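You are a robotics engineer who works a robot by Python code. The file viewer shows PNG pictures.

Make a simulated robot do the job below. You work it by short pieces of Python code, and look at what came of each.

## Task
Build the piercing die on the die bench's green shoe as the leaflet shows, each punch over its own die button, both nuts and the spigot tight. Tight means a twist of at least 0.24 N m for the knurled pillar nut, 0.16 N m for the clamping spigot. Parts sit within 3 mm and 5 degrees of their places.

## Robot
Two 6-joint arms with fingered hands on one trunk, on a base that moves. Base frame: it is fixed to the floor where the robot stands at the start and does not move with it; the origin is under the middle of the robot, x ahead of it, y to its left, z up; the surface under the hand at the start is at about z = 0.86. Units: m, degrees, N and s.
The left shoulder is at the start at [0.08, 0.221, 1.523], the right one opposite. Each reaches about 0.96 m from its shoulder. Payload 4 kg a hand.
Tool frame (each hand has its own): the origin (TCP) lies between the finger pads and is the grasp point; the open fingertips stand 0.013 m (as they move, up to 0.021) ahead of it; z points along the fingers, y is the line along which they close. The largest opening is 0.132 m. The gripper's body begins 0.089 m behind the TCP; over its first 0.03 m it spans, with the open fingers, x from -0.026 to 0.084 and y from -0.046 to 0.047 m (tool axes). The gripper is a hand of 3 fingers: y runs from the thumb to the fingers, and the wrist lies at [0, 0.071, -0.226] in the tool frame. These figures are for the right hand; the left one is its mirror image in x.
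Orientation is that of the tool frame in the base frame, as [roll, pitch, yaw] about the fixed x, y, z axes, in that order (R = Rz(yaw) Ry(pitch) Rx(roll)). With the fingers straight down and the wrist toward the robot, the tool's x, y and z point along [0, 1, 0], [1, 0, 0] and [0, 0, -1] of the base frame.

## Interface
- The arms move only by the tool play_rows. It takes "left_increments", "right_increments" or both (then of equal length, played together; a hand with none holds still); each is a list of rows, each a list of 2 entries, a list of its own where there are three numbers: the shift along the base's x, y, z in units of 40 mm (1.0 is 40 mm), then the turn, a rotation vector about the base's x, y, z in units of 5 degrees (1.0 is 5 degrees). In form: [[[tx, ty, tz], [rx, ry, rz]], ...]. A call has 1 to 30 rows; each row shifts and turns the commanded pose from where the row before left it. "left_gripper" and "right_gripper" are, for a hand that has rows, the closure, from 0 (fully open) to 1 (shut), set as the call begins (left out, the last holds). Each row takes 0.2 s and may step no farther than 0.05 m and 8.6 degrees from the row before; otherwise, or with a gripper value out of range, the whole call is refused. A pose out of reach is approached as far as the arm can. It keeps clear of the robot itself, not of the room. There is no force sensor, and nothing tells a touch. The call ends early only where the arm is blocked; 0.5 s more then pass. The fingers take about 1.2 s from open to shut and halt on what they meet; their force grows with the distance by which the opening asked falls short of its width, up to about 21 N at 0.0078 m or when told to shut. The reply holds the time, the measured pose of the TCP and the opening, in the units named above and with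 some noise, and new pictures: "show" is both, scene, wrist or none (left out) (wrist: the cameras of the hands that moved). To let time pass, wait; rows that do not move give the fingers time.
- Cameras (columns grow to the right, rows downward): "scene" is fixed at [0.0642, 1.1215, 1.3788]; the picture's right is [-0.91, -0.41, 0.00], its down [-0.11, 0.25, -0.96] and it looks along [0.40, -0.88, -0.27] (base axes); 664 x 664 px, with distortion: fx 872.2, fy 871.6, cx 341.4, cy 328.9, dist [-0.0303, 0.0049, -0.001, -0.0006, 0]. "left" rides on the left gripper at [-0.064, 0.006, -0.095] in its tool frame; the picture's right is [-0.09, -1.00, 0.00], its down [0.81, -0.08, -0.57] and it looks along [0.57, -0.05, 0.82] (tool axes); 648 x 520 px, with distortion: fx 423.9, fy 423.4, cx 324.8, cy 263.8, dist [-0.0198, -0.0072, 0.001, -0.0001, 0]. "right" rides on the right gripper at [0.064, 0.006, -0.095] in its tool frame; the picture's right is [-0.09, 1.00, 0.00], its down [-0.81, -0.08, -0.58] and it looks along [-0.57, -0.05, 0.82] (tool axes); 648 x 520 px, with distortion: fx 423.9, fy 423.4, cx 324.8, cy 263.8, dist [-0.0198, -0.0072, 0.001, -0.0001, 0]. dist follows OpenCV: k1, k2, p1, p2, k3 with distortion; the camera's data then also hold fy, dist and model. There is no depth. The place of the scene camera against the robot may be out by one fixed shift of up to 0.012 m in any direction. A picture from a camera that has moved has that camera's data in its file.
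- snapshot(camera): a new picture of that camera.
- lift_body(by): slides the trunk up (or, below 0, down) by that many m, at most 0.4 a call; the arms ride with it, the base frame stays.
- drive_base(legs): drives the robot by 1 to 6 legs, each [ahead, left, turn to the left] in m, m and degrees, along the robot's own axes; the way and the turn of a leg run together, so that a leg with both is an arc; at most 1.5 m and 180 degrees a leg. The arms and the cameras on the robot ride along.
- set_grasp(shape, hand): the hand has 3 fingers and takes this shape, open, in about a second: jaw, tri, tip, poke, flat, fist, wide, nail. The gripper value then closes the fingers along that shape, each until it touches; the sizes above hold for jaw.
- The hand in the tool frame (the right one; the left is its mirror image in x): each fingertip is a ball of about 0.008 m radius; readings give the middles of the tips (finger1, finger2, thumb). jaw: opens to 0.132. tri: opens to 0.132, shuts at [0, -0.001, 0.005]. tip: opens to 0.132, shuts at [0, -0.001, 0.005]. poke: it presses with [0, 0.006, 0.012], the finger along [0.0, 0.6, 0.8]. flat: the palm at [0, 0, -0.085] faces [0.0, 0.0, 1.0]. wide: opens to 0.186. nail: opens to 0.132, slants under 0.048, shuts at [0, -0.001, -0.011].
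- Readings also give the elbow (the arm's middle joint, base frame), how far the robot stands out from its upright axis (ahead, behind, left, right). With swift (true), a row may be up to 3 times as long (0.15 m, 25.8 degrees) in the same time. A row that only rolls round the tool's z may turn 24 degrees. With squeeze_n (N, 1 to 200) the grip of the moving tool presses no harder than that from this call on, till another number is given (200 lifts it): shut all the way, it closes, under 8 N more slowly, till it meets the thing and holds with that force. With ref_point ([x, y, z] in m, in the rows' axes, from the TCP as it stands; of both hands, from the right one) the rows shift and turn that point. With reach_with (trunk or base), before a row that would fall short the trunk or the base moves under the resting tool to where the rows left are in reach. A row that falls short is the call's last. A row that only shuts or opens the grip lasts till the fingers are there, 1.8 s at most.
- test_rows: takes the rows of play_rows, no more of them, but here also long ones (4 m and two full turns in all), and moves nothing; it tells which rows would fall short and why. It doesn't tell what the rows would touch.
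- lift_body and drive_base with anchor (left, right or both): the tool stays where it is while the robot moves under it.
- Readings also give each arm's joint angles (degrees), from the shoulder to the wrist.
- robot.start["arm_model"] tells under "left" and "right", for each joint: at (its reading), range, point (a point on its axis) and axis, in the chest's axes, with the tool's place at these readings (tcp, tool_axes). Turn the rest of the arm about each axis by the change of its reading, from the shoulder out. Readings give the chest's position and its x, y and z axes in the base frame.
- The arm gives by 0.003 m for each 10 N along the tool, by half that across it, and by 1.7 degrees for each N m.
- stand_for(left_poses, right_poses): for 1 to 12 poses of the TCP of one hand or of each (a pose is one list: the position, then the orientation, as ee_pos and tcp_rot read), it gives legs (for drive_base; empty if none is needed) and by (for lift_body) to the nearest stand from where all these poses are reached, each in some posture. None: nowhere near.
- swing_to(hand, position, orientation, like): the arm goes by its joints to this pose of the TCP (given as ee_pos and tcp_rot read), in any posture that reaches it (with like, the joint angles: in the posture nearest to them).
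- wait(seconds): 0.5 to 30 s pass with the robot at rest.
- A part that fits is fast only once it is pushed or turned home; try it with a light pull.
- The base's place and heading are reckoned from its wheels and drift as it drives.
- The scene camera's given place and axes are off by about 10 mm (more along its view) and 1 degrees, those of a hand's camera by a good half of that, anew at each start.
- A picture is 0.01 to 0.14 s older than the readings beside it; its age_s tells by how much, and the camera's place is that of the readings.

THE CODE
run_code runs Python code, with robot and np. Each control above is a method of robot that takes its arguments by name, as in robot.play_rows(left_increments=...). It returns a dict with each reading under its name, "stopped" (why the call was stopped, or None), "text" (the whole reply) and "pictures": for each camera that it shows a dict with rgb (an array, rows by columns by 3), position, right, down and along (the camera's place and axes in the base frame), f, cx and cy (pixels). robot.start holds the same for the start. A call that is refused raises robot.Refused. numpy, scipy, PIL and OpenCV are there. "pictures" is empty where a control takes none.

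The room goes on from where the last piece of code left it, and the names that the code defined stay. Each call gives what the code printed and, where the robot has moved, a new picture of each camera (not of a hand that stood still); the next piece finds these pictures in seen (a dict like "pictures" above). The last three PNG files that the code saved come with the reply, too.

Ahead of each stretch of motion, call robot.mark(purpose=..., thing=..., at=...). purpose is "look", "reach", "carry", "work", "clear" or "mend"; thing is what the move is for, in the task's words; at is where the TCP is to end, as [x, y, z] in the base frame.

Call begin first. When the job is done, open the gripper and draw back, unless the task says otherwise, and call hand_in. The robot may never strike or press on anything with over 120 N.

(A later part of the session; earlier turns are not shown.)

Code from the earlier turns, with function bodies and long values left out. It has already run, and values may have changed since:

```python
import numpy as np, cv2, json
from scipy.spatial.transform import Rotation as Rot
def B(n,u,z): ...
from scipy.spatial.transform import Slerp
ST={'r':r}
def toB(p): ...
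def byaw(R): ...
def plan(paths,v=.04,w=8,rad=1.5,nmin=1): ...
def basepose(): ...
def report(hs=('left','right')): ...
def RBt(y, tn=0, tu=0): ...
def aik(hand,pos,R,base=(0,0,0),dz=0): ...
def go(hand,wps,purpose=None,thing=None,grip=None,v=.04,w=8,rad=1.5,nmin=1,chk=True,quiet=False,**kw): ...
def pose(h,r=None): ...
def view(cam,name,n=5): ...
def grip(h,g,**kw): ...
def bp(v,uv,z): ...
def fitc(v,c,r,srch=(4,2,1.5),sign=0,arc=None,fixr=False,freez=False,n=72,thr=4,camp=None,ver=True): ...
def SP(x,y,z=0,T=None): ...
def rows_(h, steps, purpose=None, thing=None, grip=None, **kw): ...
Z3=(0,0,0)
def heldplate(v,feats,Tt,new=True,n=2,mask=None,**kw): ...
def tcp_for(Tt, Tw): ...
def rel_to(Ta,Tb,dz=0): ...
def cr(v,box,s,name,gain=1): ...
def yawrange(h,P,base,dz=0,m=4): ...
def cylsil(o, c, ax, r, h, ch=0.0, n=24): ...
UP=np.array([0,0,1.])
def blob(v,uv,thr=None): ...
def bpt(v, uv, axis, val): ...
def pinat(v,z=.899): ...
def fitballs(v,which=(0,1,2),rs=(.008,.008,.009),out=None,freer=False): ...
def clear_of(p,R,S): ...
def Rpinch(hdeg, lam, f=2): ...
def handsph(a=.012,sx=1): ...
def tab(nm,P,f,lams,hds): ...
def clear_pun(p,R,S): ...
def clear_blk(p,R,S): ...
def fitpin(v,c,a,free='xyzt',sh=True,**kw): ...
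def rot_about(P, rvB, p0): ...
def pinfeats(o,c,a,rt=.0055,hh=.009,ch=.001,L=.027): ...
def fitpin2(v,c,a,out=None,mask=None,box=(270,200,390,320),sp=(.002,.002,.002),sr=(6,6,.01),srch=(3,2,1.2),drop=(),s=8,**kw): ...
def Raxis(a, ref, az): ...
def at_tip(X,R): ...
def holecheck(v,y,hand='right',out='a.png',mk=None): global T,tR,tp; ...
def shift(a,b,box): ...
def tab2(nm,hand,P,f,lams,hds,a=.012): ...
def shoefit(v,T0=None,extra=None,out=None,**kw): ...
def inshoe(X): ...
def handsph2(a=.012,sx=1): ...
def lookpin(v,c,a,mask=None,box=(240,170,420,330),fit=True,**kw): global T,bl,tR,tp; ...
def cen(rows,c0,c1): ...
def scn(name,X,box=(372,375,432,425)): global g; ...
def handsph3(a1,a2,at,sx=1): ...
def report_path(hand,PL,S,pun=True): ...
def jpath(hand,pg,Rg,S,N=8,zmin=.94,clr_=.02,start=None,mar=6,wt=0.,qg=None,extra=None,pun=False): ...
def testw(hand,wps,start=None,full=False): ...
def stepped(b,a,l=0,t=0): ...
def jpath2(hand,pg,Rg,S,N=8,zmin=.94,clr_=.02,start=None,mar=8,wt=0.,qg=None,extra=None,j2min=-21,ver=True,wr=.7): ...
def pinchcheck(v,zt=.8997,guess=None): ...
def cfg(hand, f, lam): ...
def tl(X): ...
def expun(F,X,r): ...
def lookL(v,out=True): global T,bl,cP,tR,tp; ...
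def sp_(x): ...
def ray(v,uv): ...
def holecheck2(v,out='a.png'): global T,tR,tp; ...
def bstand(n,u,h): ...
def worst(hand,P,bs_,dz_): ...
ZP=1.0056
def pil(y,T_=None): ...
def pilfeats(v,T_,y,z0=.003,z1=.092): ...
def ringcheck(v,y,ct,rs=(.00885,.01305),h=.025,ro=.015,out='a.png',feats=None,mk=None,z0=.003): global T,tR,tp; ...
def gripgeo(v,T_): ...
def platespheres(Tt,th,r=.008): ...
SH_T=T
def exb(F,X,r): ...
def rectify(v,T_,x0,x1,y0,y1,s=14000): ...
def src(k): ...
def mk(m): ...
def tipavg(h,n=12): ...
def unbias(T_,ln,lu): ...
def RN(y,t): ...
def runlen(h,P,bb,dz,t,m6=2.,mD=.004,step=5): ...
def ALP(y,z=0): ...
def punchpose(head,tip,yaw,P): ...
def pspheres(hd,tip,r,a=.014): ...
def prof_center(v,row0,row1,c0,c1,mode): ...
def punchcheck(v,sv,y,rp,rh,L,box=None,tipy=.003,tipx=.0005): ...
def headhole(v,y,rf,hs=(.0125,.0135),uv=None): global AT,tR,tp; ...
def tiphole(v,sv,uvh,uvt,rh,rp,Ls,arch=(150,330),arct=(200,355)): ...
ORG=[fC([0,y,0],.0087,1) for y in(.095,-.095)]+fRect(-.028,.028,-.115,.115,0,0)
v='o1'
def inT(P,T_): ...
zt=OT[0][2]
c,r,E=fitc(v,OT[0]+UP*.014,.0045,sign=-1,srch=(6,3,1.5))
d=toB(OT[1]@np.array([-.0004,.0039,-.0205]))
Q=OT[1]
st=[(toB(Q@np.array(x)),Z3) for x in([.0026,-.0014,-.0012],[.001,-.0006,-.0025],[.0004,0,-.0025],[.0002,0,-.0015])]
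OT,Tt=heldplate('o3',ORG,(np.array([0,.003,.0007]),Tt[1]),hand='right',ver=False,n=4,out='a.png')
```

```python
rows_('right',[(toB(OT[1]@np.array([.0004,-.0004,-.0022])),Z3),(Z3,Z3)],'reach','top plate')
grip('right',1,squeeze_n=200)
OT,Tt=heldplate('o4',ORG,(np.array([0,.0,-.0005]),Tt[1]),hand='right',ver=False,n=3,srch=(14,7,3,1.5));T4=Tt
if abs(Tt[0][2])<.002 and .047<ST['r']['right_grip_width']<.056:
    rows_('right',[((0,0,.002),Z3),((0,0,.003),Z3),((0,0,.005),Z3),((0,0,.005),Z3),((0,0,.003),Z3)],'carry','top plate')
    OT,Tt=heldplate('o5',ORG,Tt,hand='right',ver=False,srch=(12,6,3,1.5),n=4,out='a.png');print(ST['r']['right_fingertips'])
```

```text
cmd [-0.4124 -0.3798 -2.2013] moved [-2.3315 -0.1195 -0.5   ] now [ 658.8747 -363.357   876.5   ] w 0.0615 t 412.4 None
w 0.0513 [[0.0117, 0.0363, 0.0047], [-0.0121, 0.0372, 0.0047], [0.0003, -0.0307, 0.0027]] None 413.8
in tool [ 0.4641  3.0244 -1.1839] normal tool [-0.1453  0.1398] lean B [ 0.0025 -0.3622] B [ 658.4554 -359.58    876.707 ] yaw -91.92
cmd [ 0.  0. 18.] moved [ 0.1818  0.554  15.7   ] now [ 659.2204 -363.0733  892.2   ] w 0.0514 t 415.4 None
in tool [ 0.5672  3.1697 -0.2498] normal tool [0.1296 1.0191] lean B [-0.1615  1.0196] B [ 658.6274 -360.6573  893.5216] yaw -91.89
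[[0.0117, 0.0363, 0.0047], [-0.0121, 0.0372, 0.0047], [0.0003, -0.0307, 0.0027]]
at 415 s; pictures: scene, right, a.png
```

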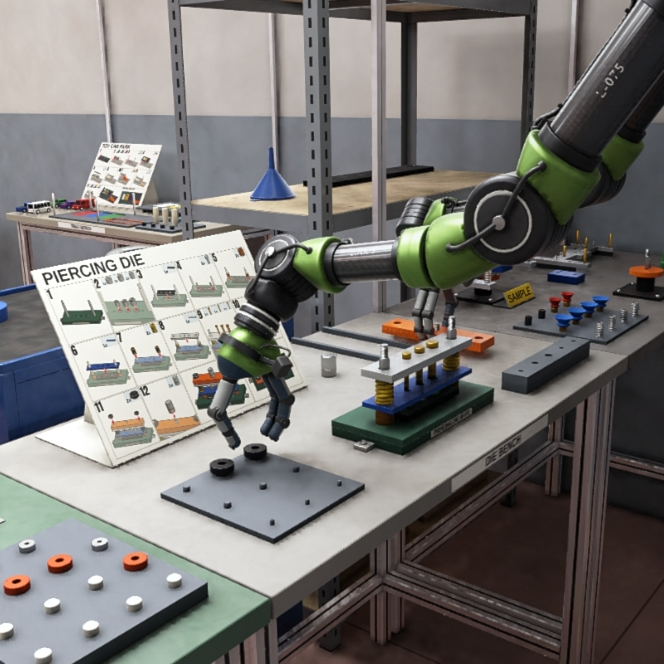

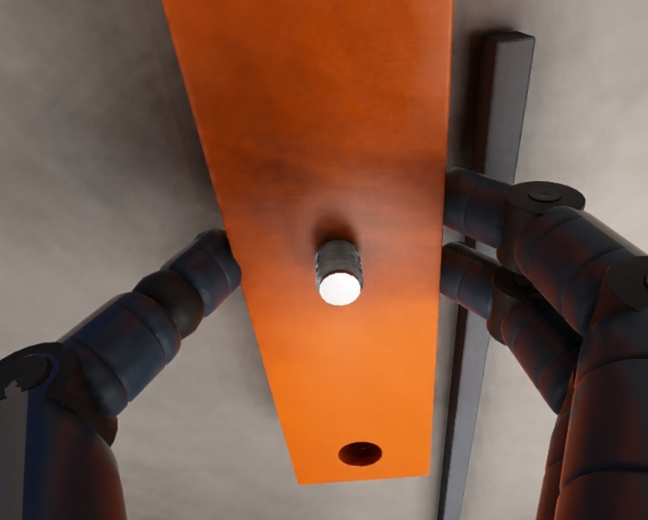

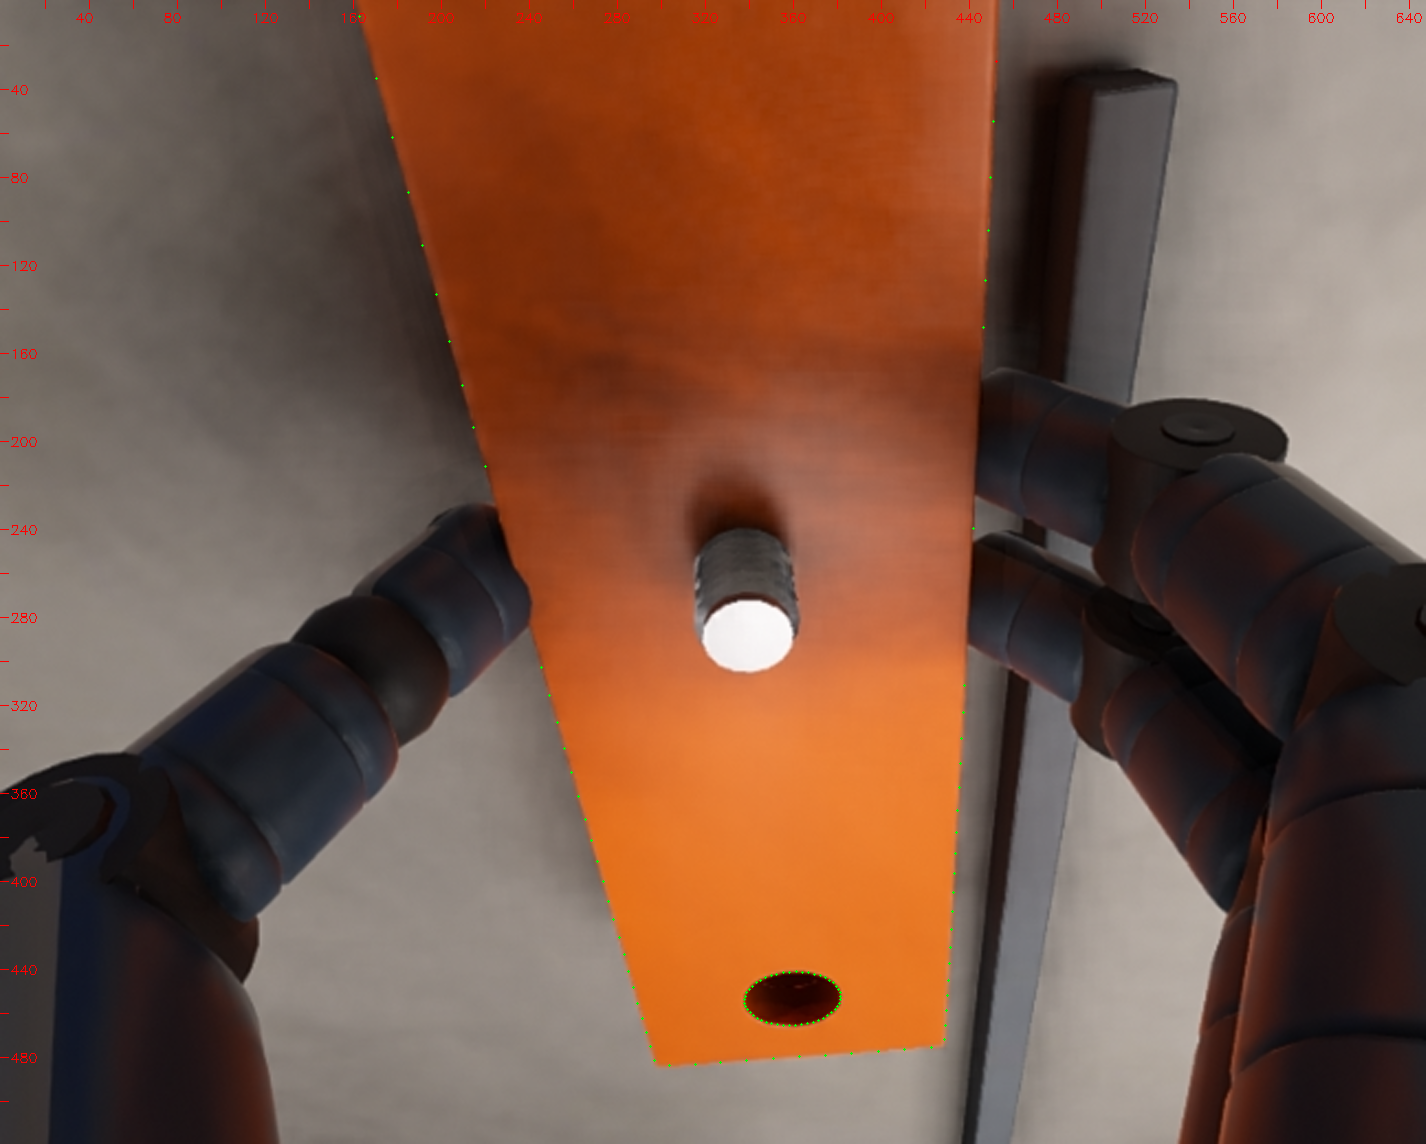

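```python
SPO=np.r_[handsph2(.035),platespheres(Tt,.018)]
pg,Rg=tcp_for(Tt,(SP(0,0,ZP-.8845+.018+.008,SH_T)+B(.0008,.0005,0),SH_T[1]));p0,R0_=pose('right');sl=Slerp([0,1],Rot.from_matrix([R0_,Rg]));print(byaw(Rg))
W2=[(B(.645,-.335,.97),sl(.1).as_matrix()),(B(.59,-.235,1.045),sl(.4).as_matrix()),(B(.525,-.085,1.05),sl(.8).as_matrix()),(pg+B(.008,-.016,.014),Rg),(pg,Rg)]
PL=plan({'right':W2},.03,6,1.2);report_path('right',PL,SPO,False)
if min(clear_of(p,R,SPO)[0] for p,R in PL['right'])>.005:
    go('right',W2,'carry','top plate',v=.03,w=6,rad=1.2)
    OT,Tt=heldplate('o6',ORG,Tt,hand='right',ver=False,n=4,out='a.png');rel_to(OT,SH_T,-.018)
    view('scene','S95',10);cr('S95',(355,285,485,375),10,'b.png',1.1)
```

```text
267.9798901666085
right 19 margins [35, 33, 30, 27, 26, 24, 23, 23, 22, 22, 23, 24, 25, 26, 27, 28, 30, 30, 30, 31] end [ -29.    3.    0.  109.  -25.  -82. -141.]
pil [228, 225, 220, 214, 200, 179, 158, 139, 120, 101, 81, 62, 45, 33, 25, 24, 22, 18, 14, 11]
zmin [0.873, 0.885, 0.91, 0.935, 0.957, 0.975, 0.991, 1.007, 1.019, 1.025, 1.027, 1.027, 1.028, 1.029, 1.03, 1.029, 1.028, 1.024, 1.018, 1.012]
max joint step [3. 3. 0. 8. 2. 3. 5.] j6 [-80. -82. -85. -88. -89. -91. -92. -92. -93. -93. -92. -91. -90. -89. -88. -87. -85. -84. -83. -82.]
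right B [0.4892 0.0004 1.0312] byaw 267.79 z [-0.0215 -0.001  -0.9998] w 0.0507 [-29.1, 3.2, 0.0, 108.2, -25.7, -81.8, -140.0]
t 420.1 stopped None base [-0.0115, -0.0526, -1.1] chest z 1.5418
  err mm [-0.5693  2.7677 -0.1145] deg [ 0.08    0.1976 -0.1862]
in tool [0.851  3.2299 0.8198] normal tool [0.5447 1.4835] lean B [-0.2699 -0.4316] B [ 485.9363   -0.3044 1030.4294] yaw -2.36
offset mm [  0.109    3.1371 127.9301] rot deg [ 0.4417 -0.2531 -0.307 ]
at 420 s; pictures: scene, right, a.png, b.png
```

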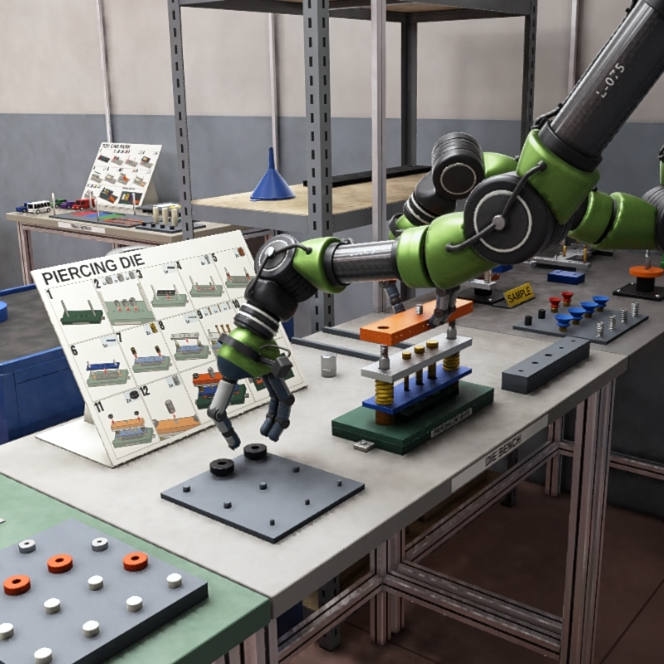

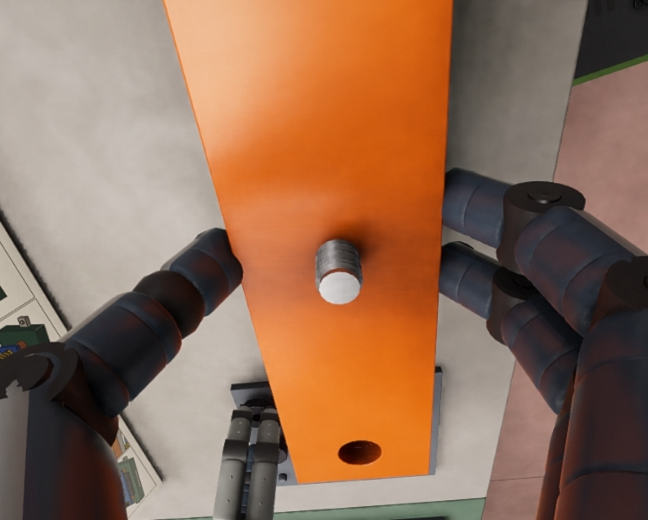

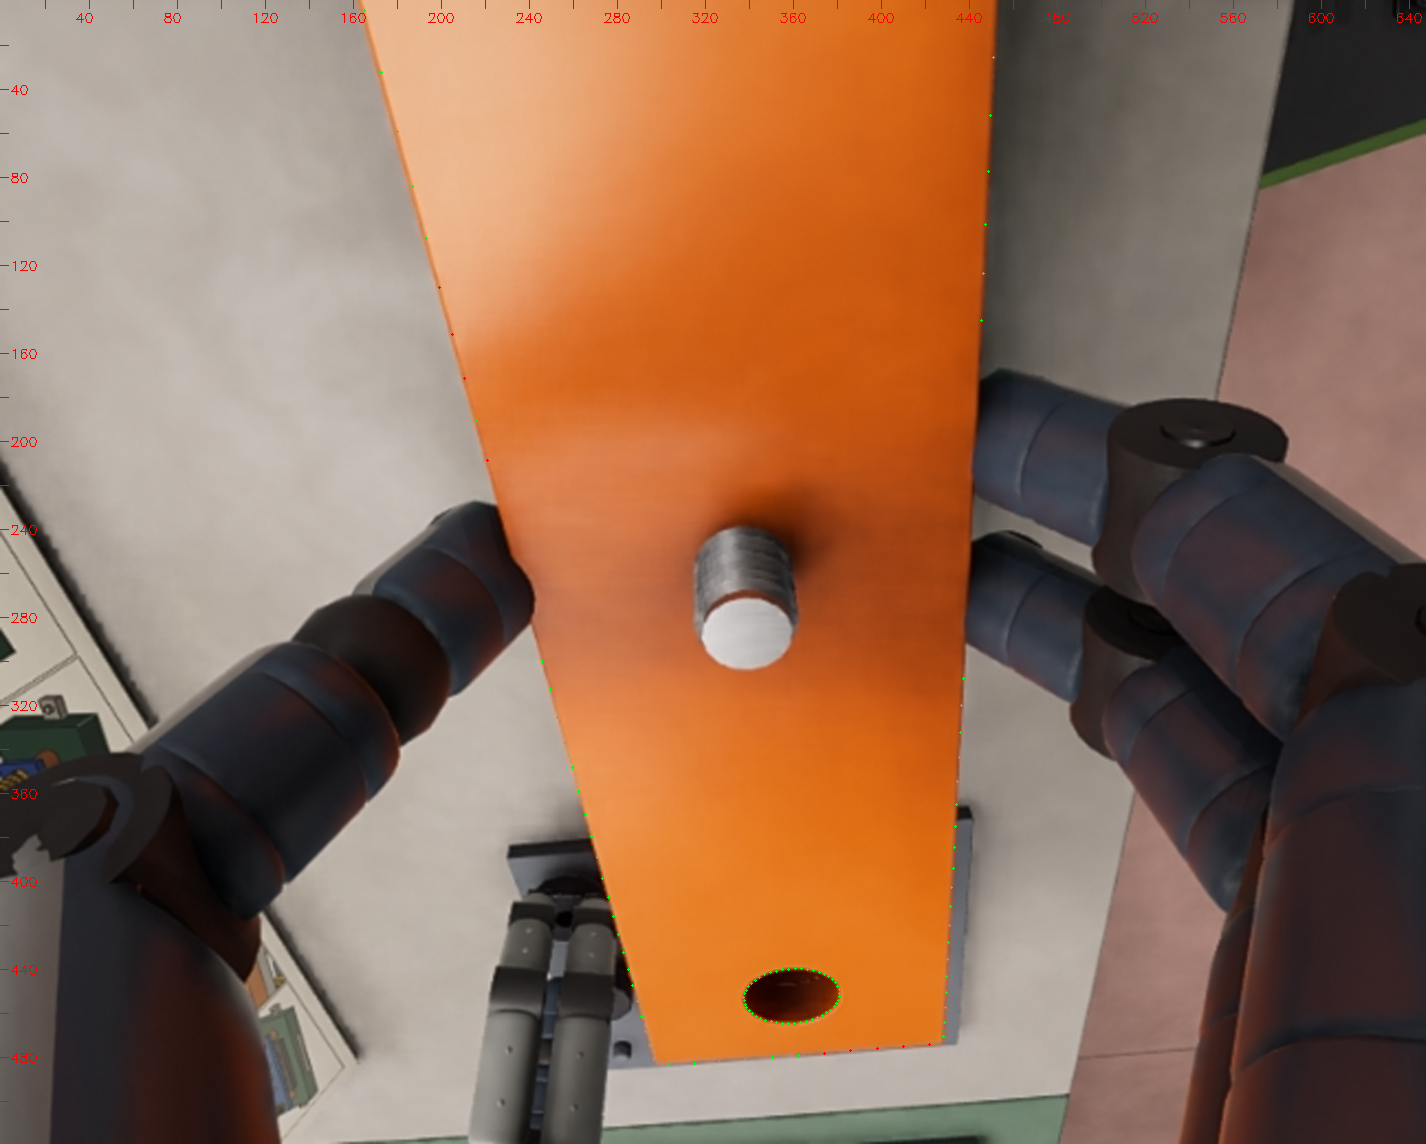

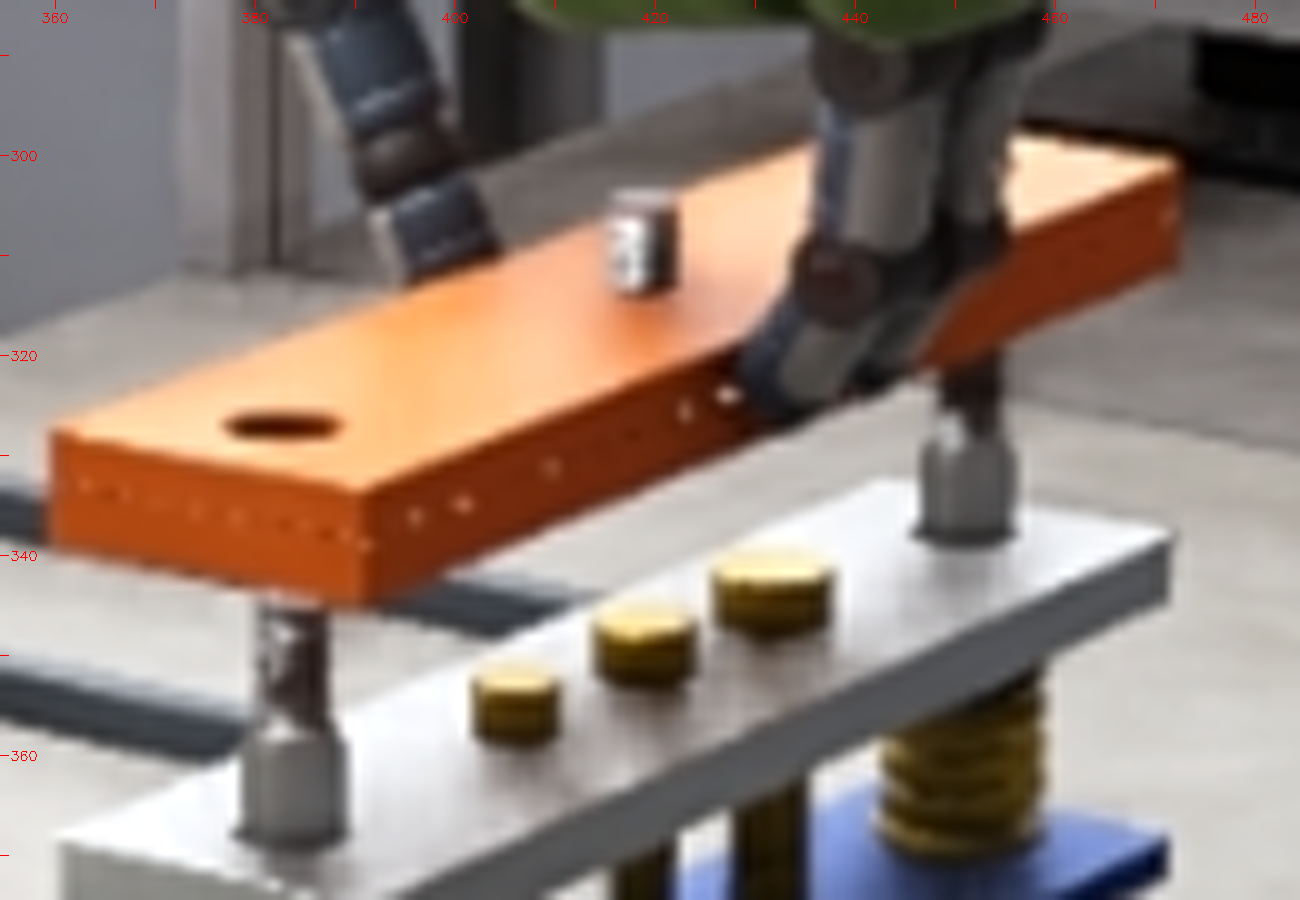

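```python
st=[([.0006,-.0018,-.0015],[-.3,.2,.3]),([.0002,-.0006,-.003],[0,0,.1])]+[([0,0,-.0045],Z3)]*4+[([0,0,-.003],Z3)]
rows_('right',st,'carry','top plate')
OT,Tt=heldplate('o7',ORG,Tt,hand='right',ver=False,n=3);rel_to(OT,SH_T,-.018)
cr('o7',(315,415,405,495),10,'a.png',1.3)
view('scene','S96',8);cr('S96',(355,295,485,385),10,'b.png',1.1)
c,r,E=fitc('o7',pil(.095,SH_T)+B(.001,.0005,0),.0049,srch=(5,2,1.5));print('pillar top in plate frame',OT[1].T@(c-OT[0])*1000)
```

```text
cmd [  0.8  -2.4 -25.5] moved [ -0.7583  -4.787  -27.9   ] now [ 489.5651   -4.9609 1004.8   ] w 0.0507 t 422.0 None
in tool [0.6701 3.076  0.4308] normal tool [0.2161 0.9031] lean B [ 0.3524 -0.1102] B [ 485.6197   -4.5181 1004.5993] yaw -1.80
offset mm [ -0.2485  -1.1932 102.0997] rot deg [0.0983 0.3559 0.2492]
o7 B [ 490.3278   91.0274 1005.6   ] dia 12.27 n 37/72 rms 0.25
pillar top in plate frame [ 1.6975 95.6479  0.8459]
at 422 s; pictures: scene, right, a.png, b.png
```

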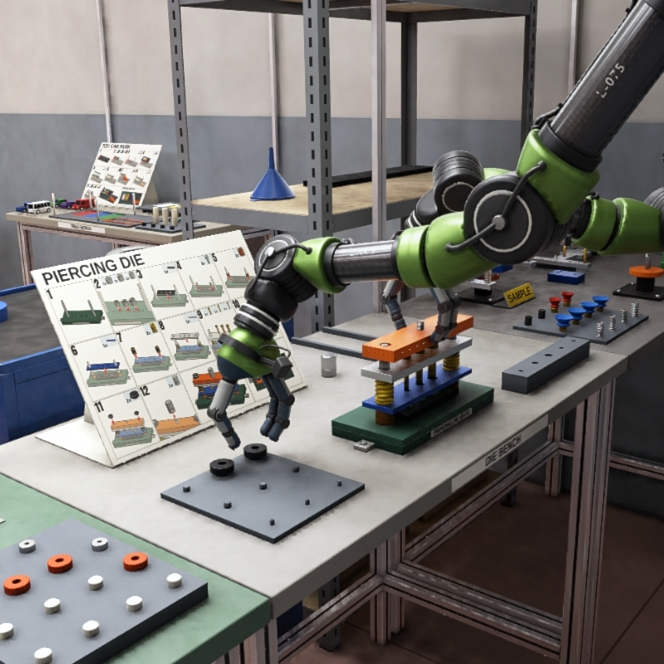

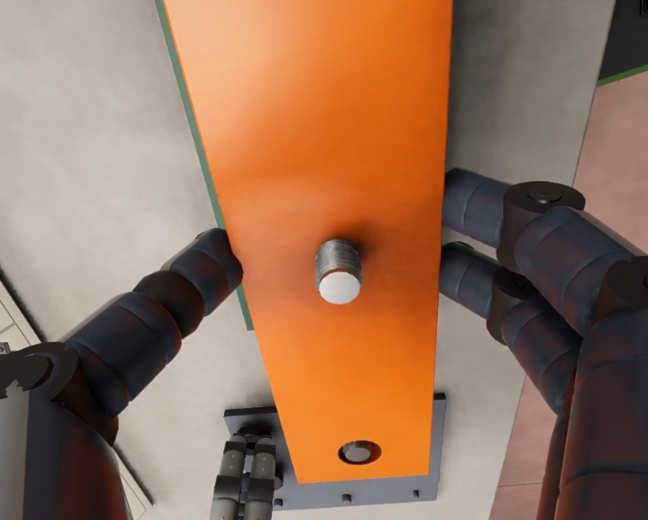

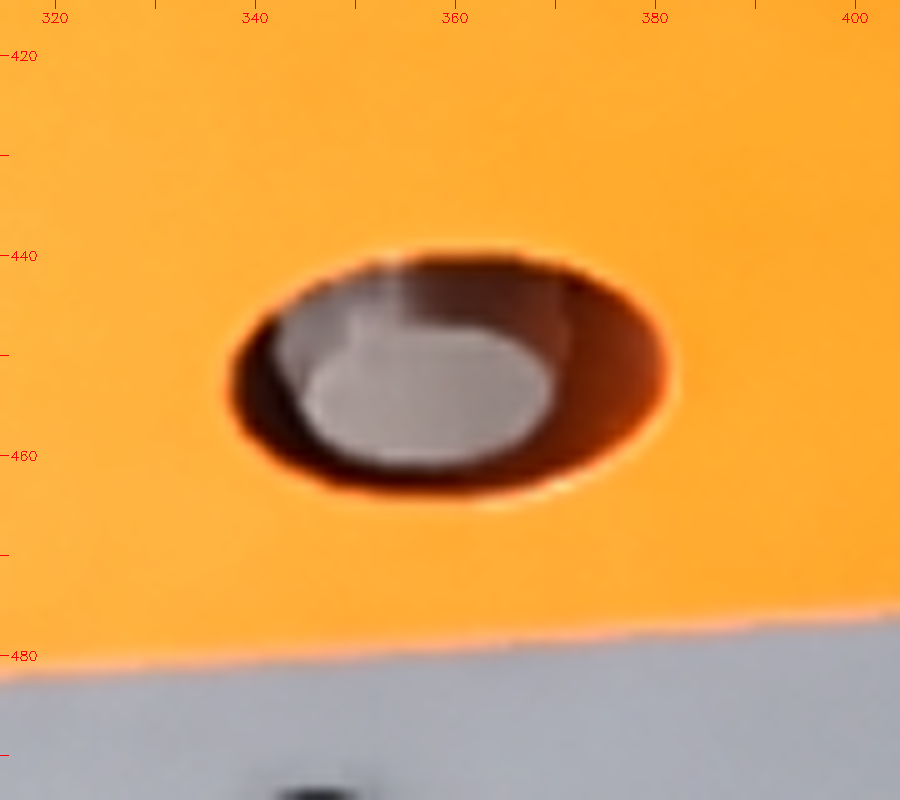

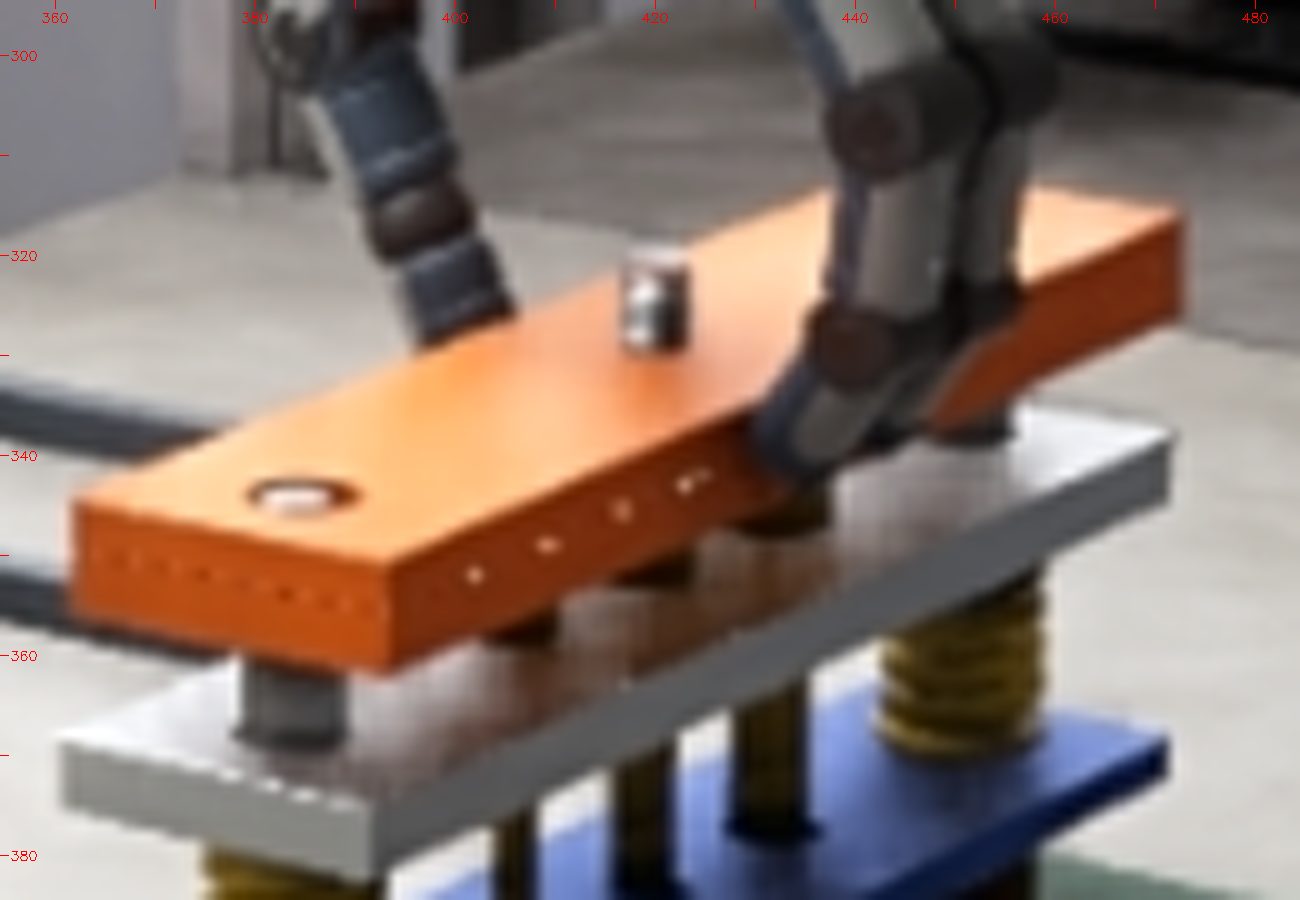

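```python
st=[([.0009,.0008,-.0008],[0,-.2,-.1]),([.0002,.0002,-.002],Z3),([0,0,-.003],Z3),([0,0,-.003],Z3),([0,0,-.002],Z3),([0,0,-.002],Z3)]
rows_('right',st,'carry','top plate')
OT,Tt=heldplate('o8',ORG,Tt,hand='right',ver=False,n=3);rel_to(OT,SH_T,-.018)
view('scene','S97',8);cr('S97',(355,300,485,390),10,'b.png',1.1)
```

```text
cmd [  1.1   1.  -12.8] moved [  0.5542   2.0743 -11.7   ] now [490.1193  -2.8865 993.1   ] w 0.051 t 423.6 None
in tool [0.5879 3.0957 0.4863] normal tool [-0.3493  0.8686] lean B [0.5165 0.5533] B [487.4308  -2.635  992.1286] yaw -2.24
offset mm [ 1.45    0.5434 89.6302] rot deg [-0.5722  0.4955 -0.1849]
at 424 s; pictures: scene, right, b.png
```

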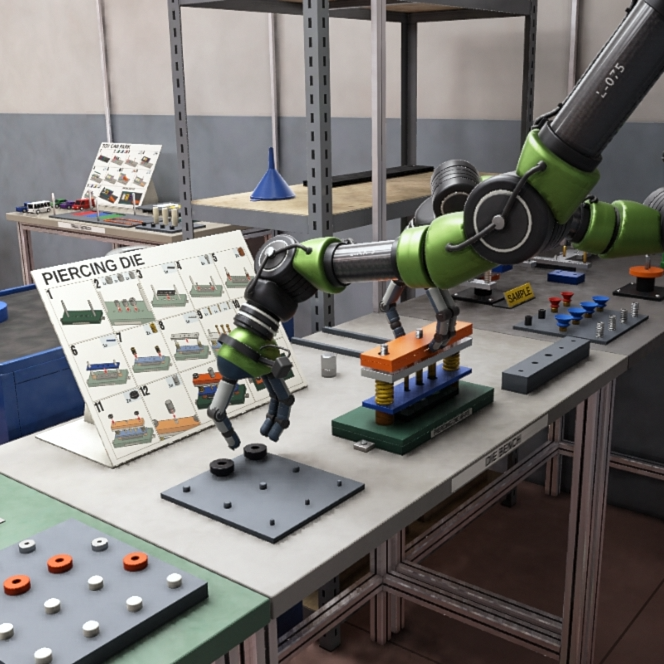

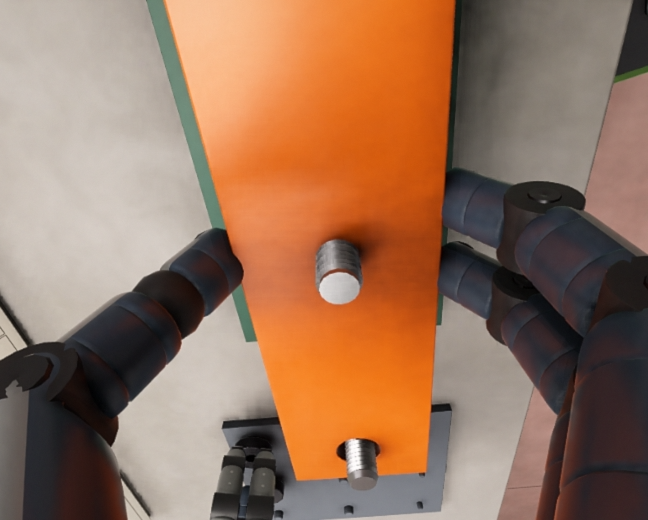

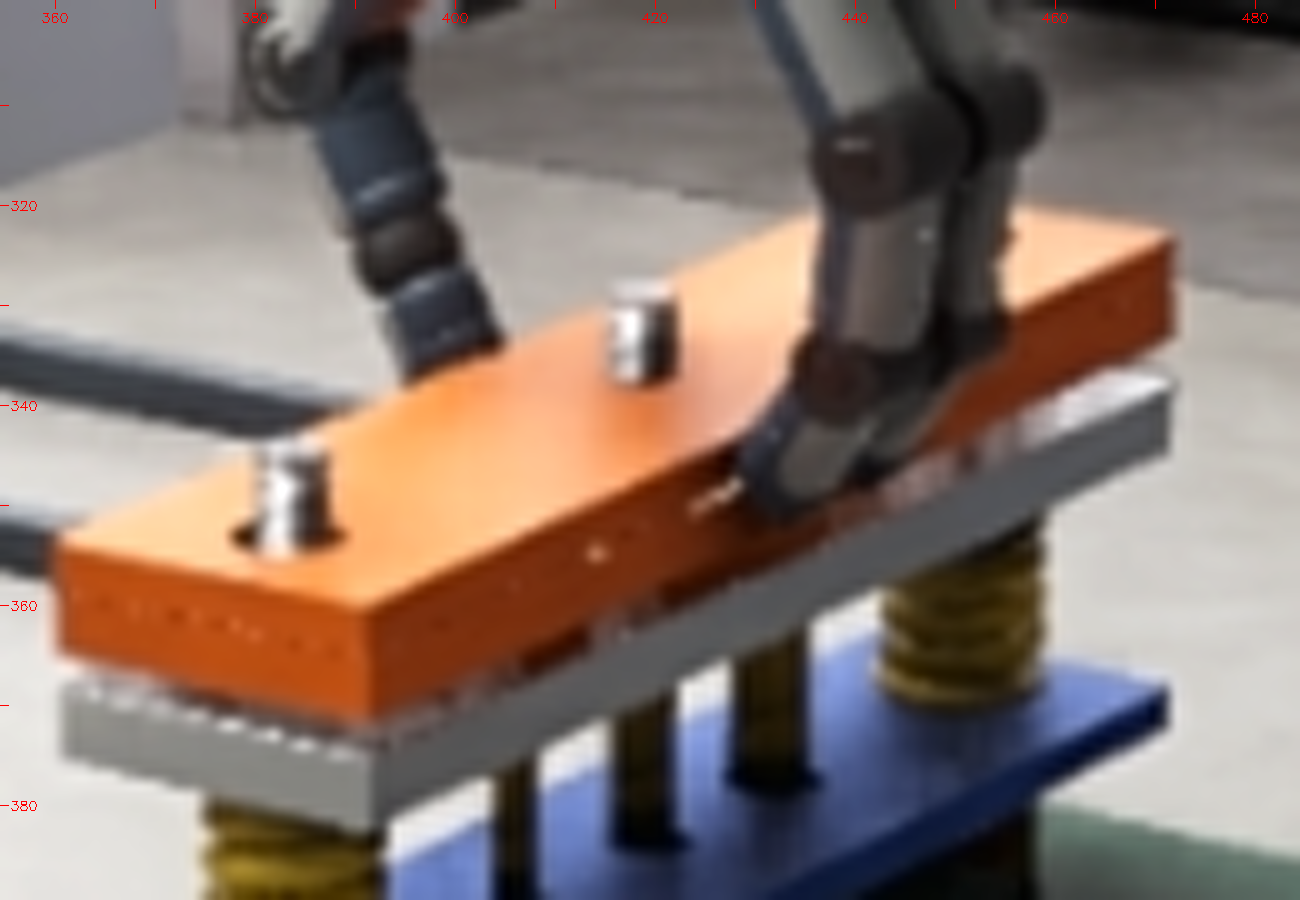

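```python
import linecache
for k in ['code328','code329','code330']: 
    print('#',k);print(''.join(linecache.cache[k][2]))
report()
view('scene','S98',8);view('right','o9',3)
cr('S98',(355,290,485,390),8,'a.png',1.3)
cr('o9',(0,0,648,520),1.6,'b.png',1.3)
```

```text
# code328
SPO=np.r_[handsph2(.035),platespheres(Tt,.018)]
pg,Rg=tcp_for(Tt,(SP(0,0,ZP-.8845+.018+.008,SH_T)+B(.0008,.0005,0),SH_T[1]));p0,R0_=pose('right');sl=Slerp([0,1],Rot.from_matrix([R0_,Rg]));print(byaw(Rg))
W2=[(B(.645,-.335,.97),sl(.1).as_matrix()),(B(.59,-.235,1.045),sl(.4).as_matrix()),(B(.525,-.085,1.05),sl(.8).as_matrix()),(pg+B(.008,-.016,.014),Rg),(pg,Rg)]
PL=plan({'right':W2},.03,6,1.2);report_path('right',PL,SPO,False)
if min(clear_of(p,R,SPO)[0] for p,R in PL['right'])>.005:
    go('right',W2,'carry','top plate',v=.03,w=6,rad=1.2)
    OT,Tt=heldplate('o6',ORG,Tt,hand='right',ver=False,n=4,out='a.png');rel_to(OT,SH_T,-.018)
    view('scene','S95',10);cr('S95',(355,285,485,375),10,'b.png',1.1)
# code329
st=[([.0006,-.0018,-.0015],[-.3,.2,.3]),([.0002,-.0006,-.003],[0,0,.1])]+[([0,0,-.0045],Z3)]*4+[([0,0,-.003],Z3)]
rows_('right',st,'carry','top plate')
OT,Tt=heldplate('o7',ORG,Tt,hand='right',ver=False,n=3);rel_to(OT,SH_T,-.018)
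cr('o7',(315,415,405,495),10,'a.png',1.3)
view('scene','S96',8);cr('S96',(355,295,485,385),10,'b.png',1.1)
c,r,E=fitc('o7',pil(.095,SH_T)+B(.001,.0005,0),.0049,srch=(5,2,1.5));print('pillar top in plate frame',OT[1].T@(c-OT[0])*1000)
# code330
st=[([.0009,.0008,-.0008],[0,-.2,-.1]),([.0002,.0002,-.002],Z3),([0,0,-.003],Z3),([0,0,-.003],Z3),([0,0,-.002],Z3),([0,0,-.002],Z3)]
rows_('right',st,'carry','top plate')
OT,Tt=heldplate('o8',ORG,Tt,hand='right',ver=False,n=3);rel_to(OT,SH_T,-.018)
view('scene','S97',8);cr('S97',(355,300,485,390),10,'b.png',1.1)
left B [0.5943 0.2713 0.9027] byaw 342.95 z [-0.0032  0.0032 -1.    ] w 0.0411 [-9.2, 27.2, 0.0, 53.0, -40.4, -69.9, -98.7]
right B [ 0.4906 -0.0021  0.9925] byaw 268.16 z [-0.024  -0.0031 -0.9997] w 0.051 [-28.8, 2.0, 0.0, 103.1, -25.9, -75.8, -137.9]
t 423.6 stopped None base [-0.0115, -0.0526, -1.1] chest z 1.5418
at 424 s; pictures: a.png, b.png
```

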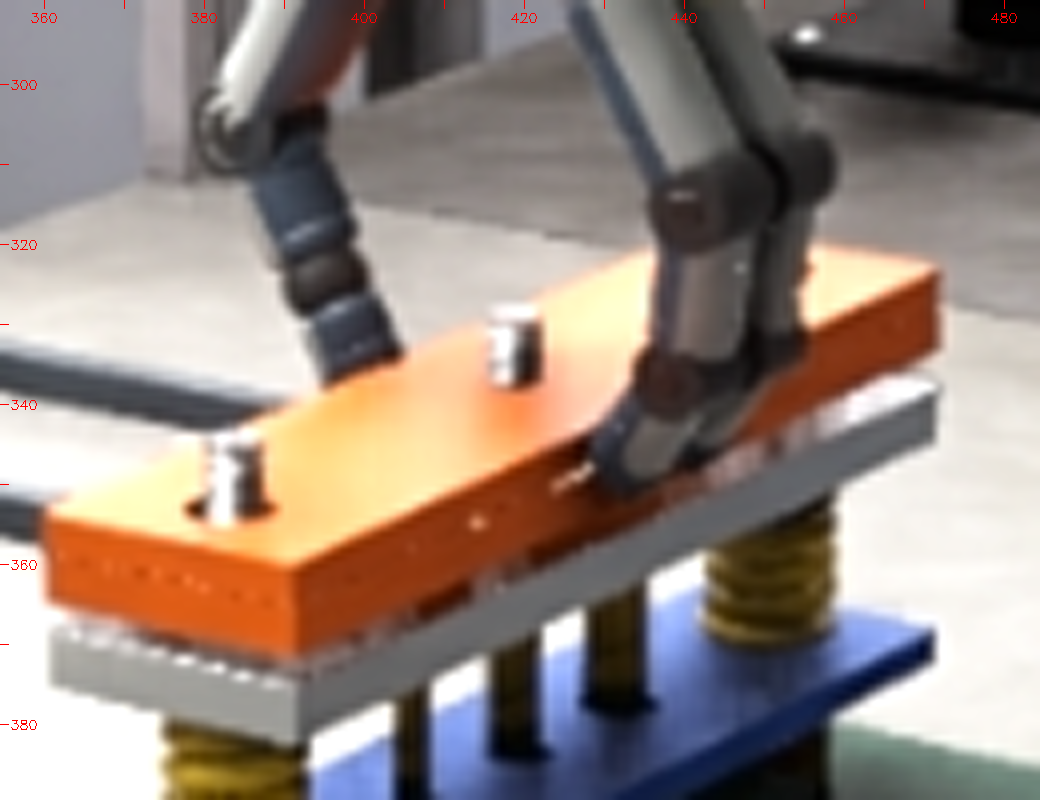

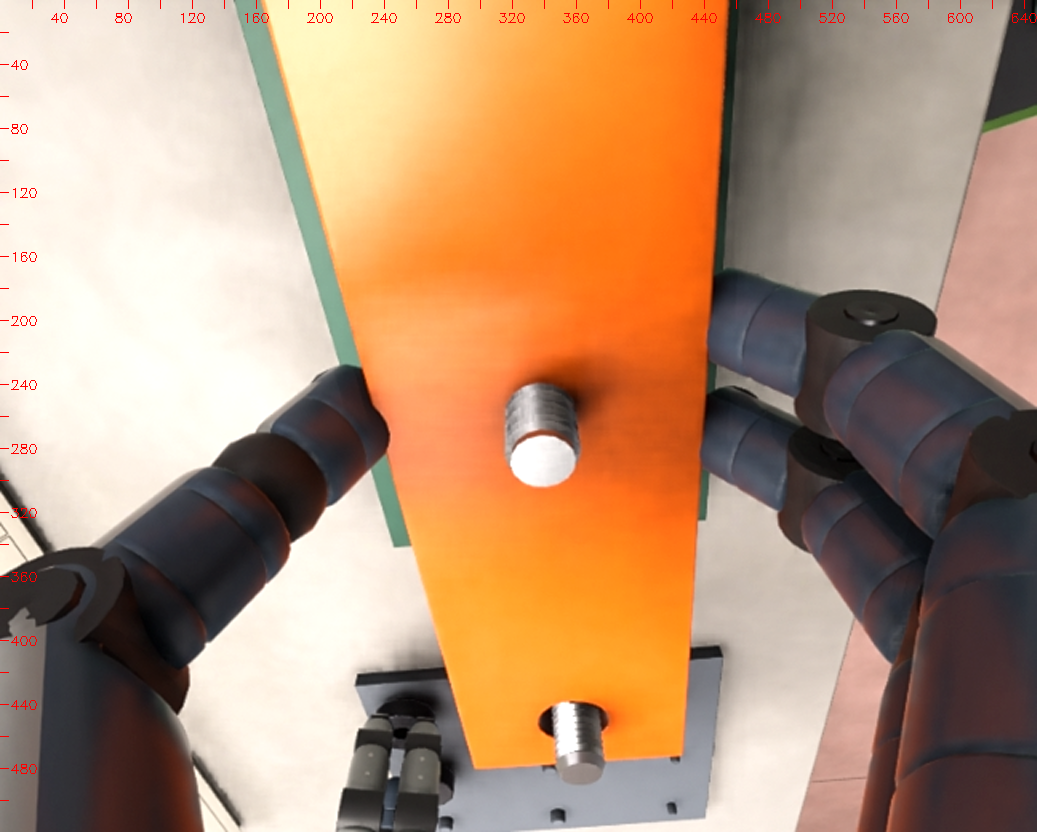

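```python
st=[([-.0002,0,-.0015],Z3),([-.0002,0,-.0015],Z3),([0,0,-.0015],Z3),([0,0,-.0012],Z3),([0,0,-.001],Z3),(Z3,Z3)]
rows_('right',st,'carry','top plate')
OT,Tt=heldplate('o9',ORG,Tt,hand='right',ver=False,n=3);rel_to(OT,SH_T,-.018)
view('scene','S99',8);cr('S99',(355,300,485,390),10,'b.png',1.2)
```

```text
cmd [-0.4  0.  -6.7] moved [ 0.43    0.8155 -4.8   ] now [490.5493  -2.071  988.3   ] w 0.049 t 425.1 None
in tool [0.7551 3.3107 0.6128] normal tool [0.2012 1.1753] lean B [ 0.137  -0.1405] B [487.0069  -1.9473 986.9792] yaw -2.16
offset mm [ 1.1132  1.4375 84.4793] rot deg [ 0.1353  0.142  -0.1087]
at 425 s; pictures: scene, right, b.png
```

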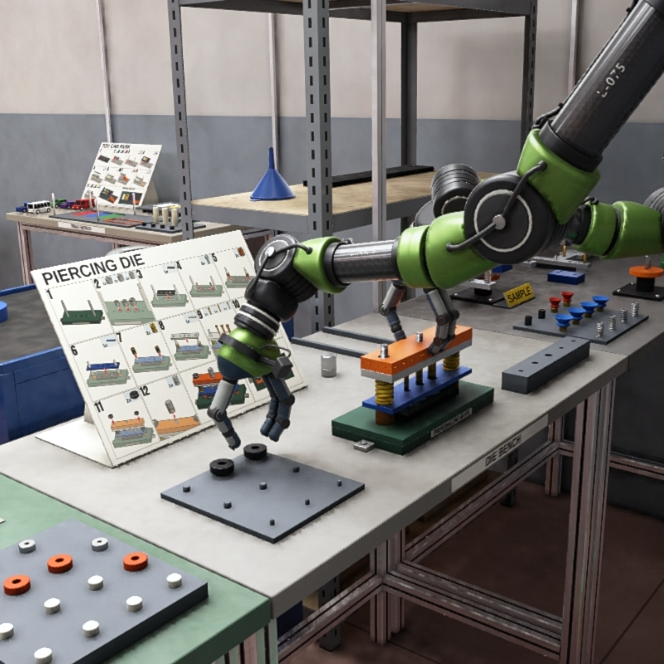

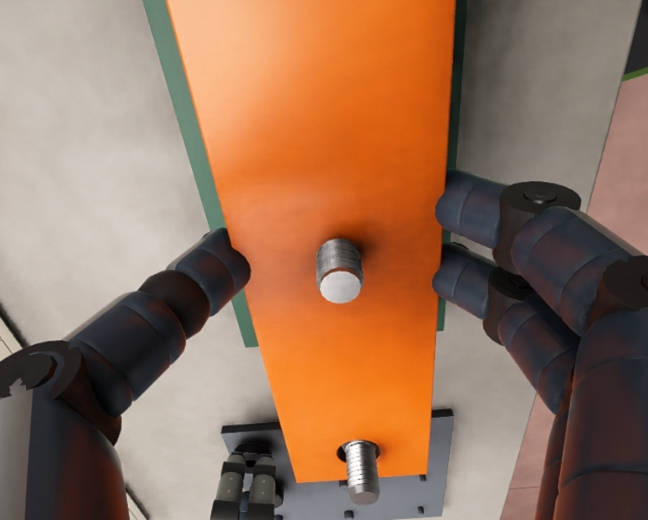

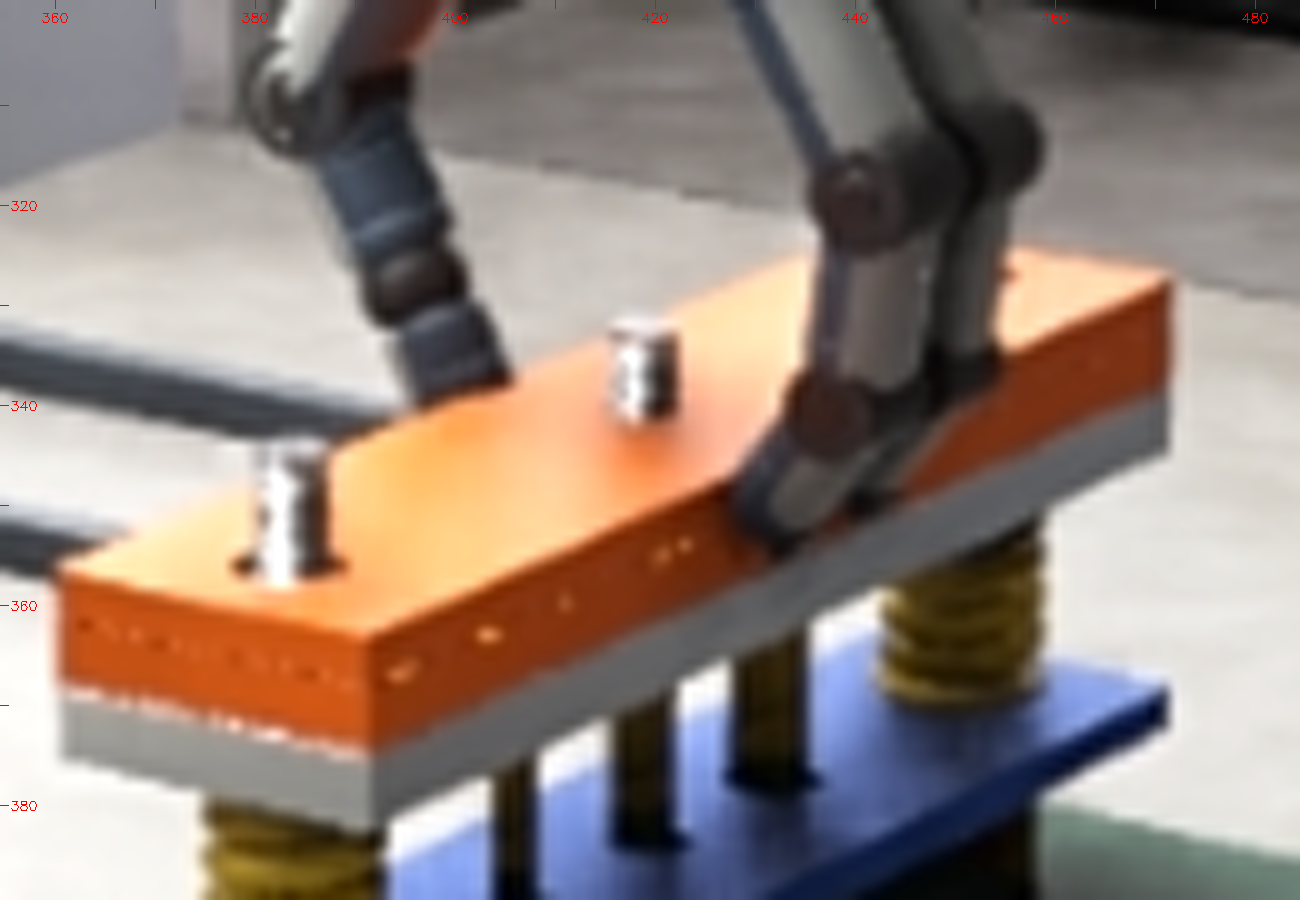

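```python
b,dz_=basepose();print(b,dz_)
PLp=pil(.095,SH_T);PRp=pil(-.095,SH_T);print(toB(PLp),toB(PRp))
STUD=SP(0,0,1.024-.8845,SH_T);SPG=B(.729,-.0916,.898)
for nm,P in [('Lp',PLp+[0,0,.0]),('Rp',PRp+[0,0,.0]),('stud',STUD),('spig',SPG),('nutA',B(.595,.267,.883)),('nutB',B(.596,.333,.883))]:
    for h in ('left','right'):
        print(nm,h,yawrange(h,P,b,dz_,3), yawrange(h,P,b,dz_+.04,3))
for h,P in [('left',PLp),('right',PRp),('left',PRp)]:
  for y in range(180,400,15):
    q=aik(h,P,RBt(y),b,dz_);print(h,y,None if q is None else q.round())
```

```text
[-0.0115, -0.0526, -1.1] 0.02059999999999995
[0.4892 0.0916 1.0056] [ 0.4824 -0.0982  1.0056]
Lp left [(-90, -5), (160, 250)] [(-90, 5), (155, 250)]
Lp right [(-150, -60), (-35, 55)] [(-160, -55), (-35, 65)]
Rp left [(-110, -15), (135, 225)] [(-110, -5), (120, 225)]
Rp right [(-160, -80), (-55, 25)] [(-165, -75), (-55, 35)]
stud left [(-100, -15), (150, 235)] [(-100, -5), (145, 235)]
stud right [(-145, -65), (-45, 35)] [(-155, -65), (-45, 45)]
spig left None None
spig right [(-130, -85), (-65, -20)] [(-95, -80), (-70, -55)]
nutA left [(-175, -90), (-70, 15)] [(-150, -90), (-75, -10)]
nutA right None None
nutB left [(-160, -85), (-65, 10)] [(-130, -80), (-65, -20)]
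nutB right None None
left 180 [ -14.   12.    0.   94.   41. -100.  102.]
left 195 [-14.   9.   0.  97.  38. -92. 114.]
left 210 [-15.   6.   0. 100.  33. -83. 127.]
left 225 [-17.   4.   0. 103.  25. -76. 141.]
left 240 [-19.   3.   0. 104.  15. -70. 157.]
left 255 [-22.   2.   0. 105.   3. -68. 175.]
left 270 [ -25.    2.    0.  105.   -9.  -69. -167.]
left 285 [ -27.    3.    0.  104.  -20.  -73. -150.]
left 300 [ -29.    5.    0.  102.  -29.  -79. -134.]
left 315 [ -30.    7.    0.   99.  -35.  -87. -121.]
left 330 [ -31.   10.    0.   96.  -39.  -96. -108.]
left 345 [ -31.   13.    0.   92.  -41. -104.  -96.]
left 360 [ -31.   16.    0.   88.  -41. -113.  -84.]
left 375 [ -30.   18.    0.   84.  -39. -121.  -72.]
left 390 [ -29.   20.    0.   81.  -34. -128.  -58.]
right 180 [ -21.    7.    0.  100.  -41. -123.  -76.]
right 195 [ -22.    4.    0.  103.  -42. -115.  -87.]
right 210 [ -22.    2.    0.  106.  -42. -106.  -99.]
right 225 [ -22.   -1.    0.  109.  -39.  -97. -110.]
right 240 [ -21.   -4.    0.  112.  -35.  -88. -122.]
right 255 [ -19.   -6.    0.  114.  -28.  -79. -136.]
right 270 [ -17.   -8.    0.  116.  -19.  -73. -152.]
right 285 [ -14.   -9.    0.  117.   -7.  -69. -169.]
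right 300 [-10.  -9.   0. 117.   5. -69. 172.]
right 315 [ -7.  -8.   0. 116.  17. -72. 154.]
right 330 [ -5.  -6.   0. 114.  27. -78. 138.]
right 345 [ -3.  -4.   0. 112.  34. -87. 124.]
right 360 [ -2.  -1.   0. 109.  39. -96. 112.]
right 375 [  -1.    1.    0.  106.   42. -105.  100.]
right 390 [  -2.    4.    0.  103.   42. -114.   89.]
left 180 [-37.  17.   0.  85.  36. -85. 117.]
left 195 [-38.  15.   0.  89.  30. -77. 131.]
left 210 [-39.  13.   0.  91.  21. -71. 147.]
left 225 [-42.  12.   0.  93.  11. -66. 164.]
left 240 [ -44.   12.    0.   93.   -2.  -65. -178.]
left 255 [ -46.   12.    0.   93.  -13.  -67. -160.]
left 270 [ -48.   14.    0.   91.  -24.  -72. -143.]
left 285 [ -50.   16.    0.   88.  -32.  -79. -128.]
left 300 [ -51.   18.    0.   84.  -37.  -87. -114.]
left 315 [ -51.   21.    0.   80.  -40.  -95. -101.]
left 330 [ -51.   24.    0.   75.  -41. -104.  -89.]
left 345 [ -51.   27.    0.   71.  -39. -111.  -76.]
left 360 [ -50.   30.    0.   66.  -35. -118.  -63.]
left 375 [ -48.   33.    0.   62.  -29. -124.  -48.]
left 390 [ -47.   35.    0.   58.  -20. -129.  -33.]
at 425 s; pictures: none, as the robot has not moved
```

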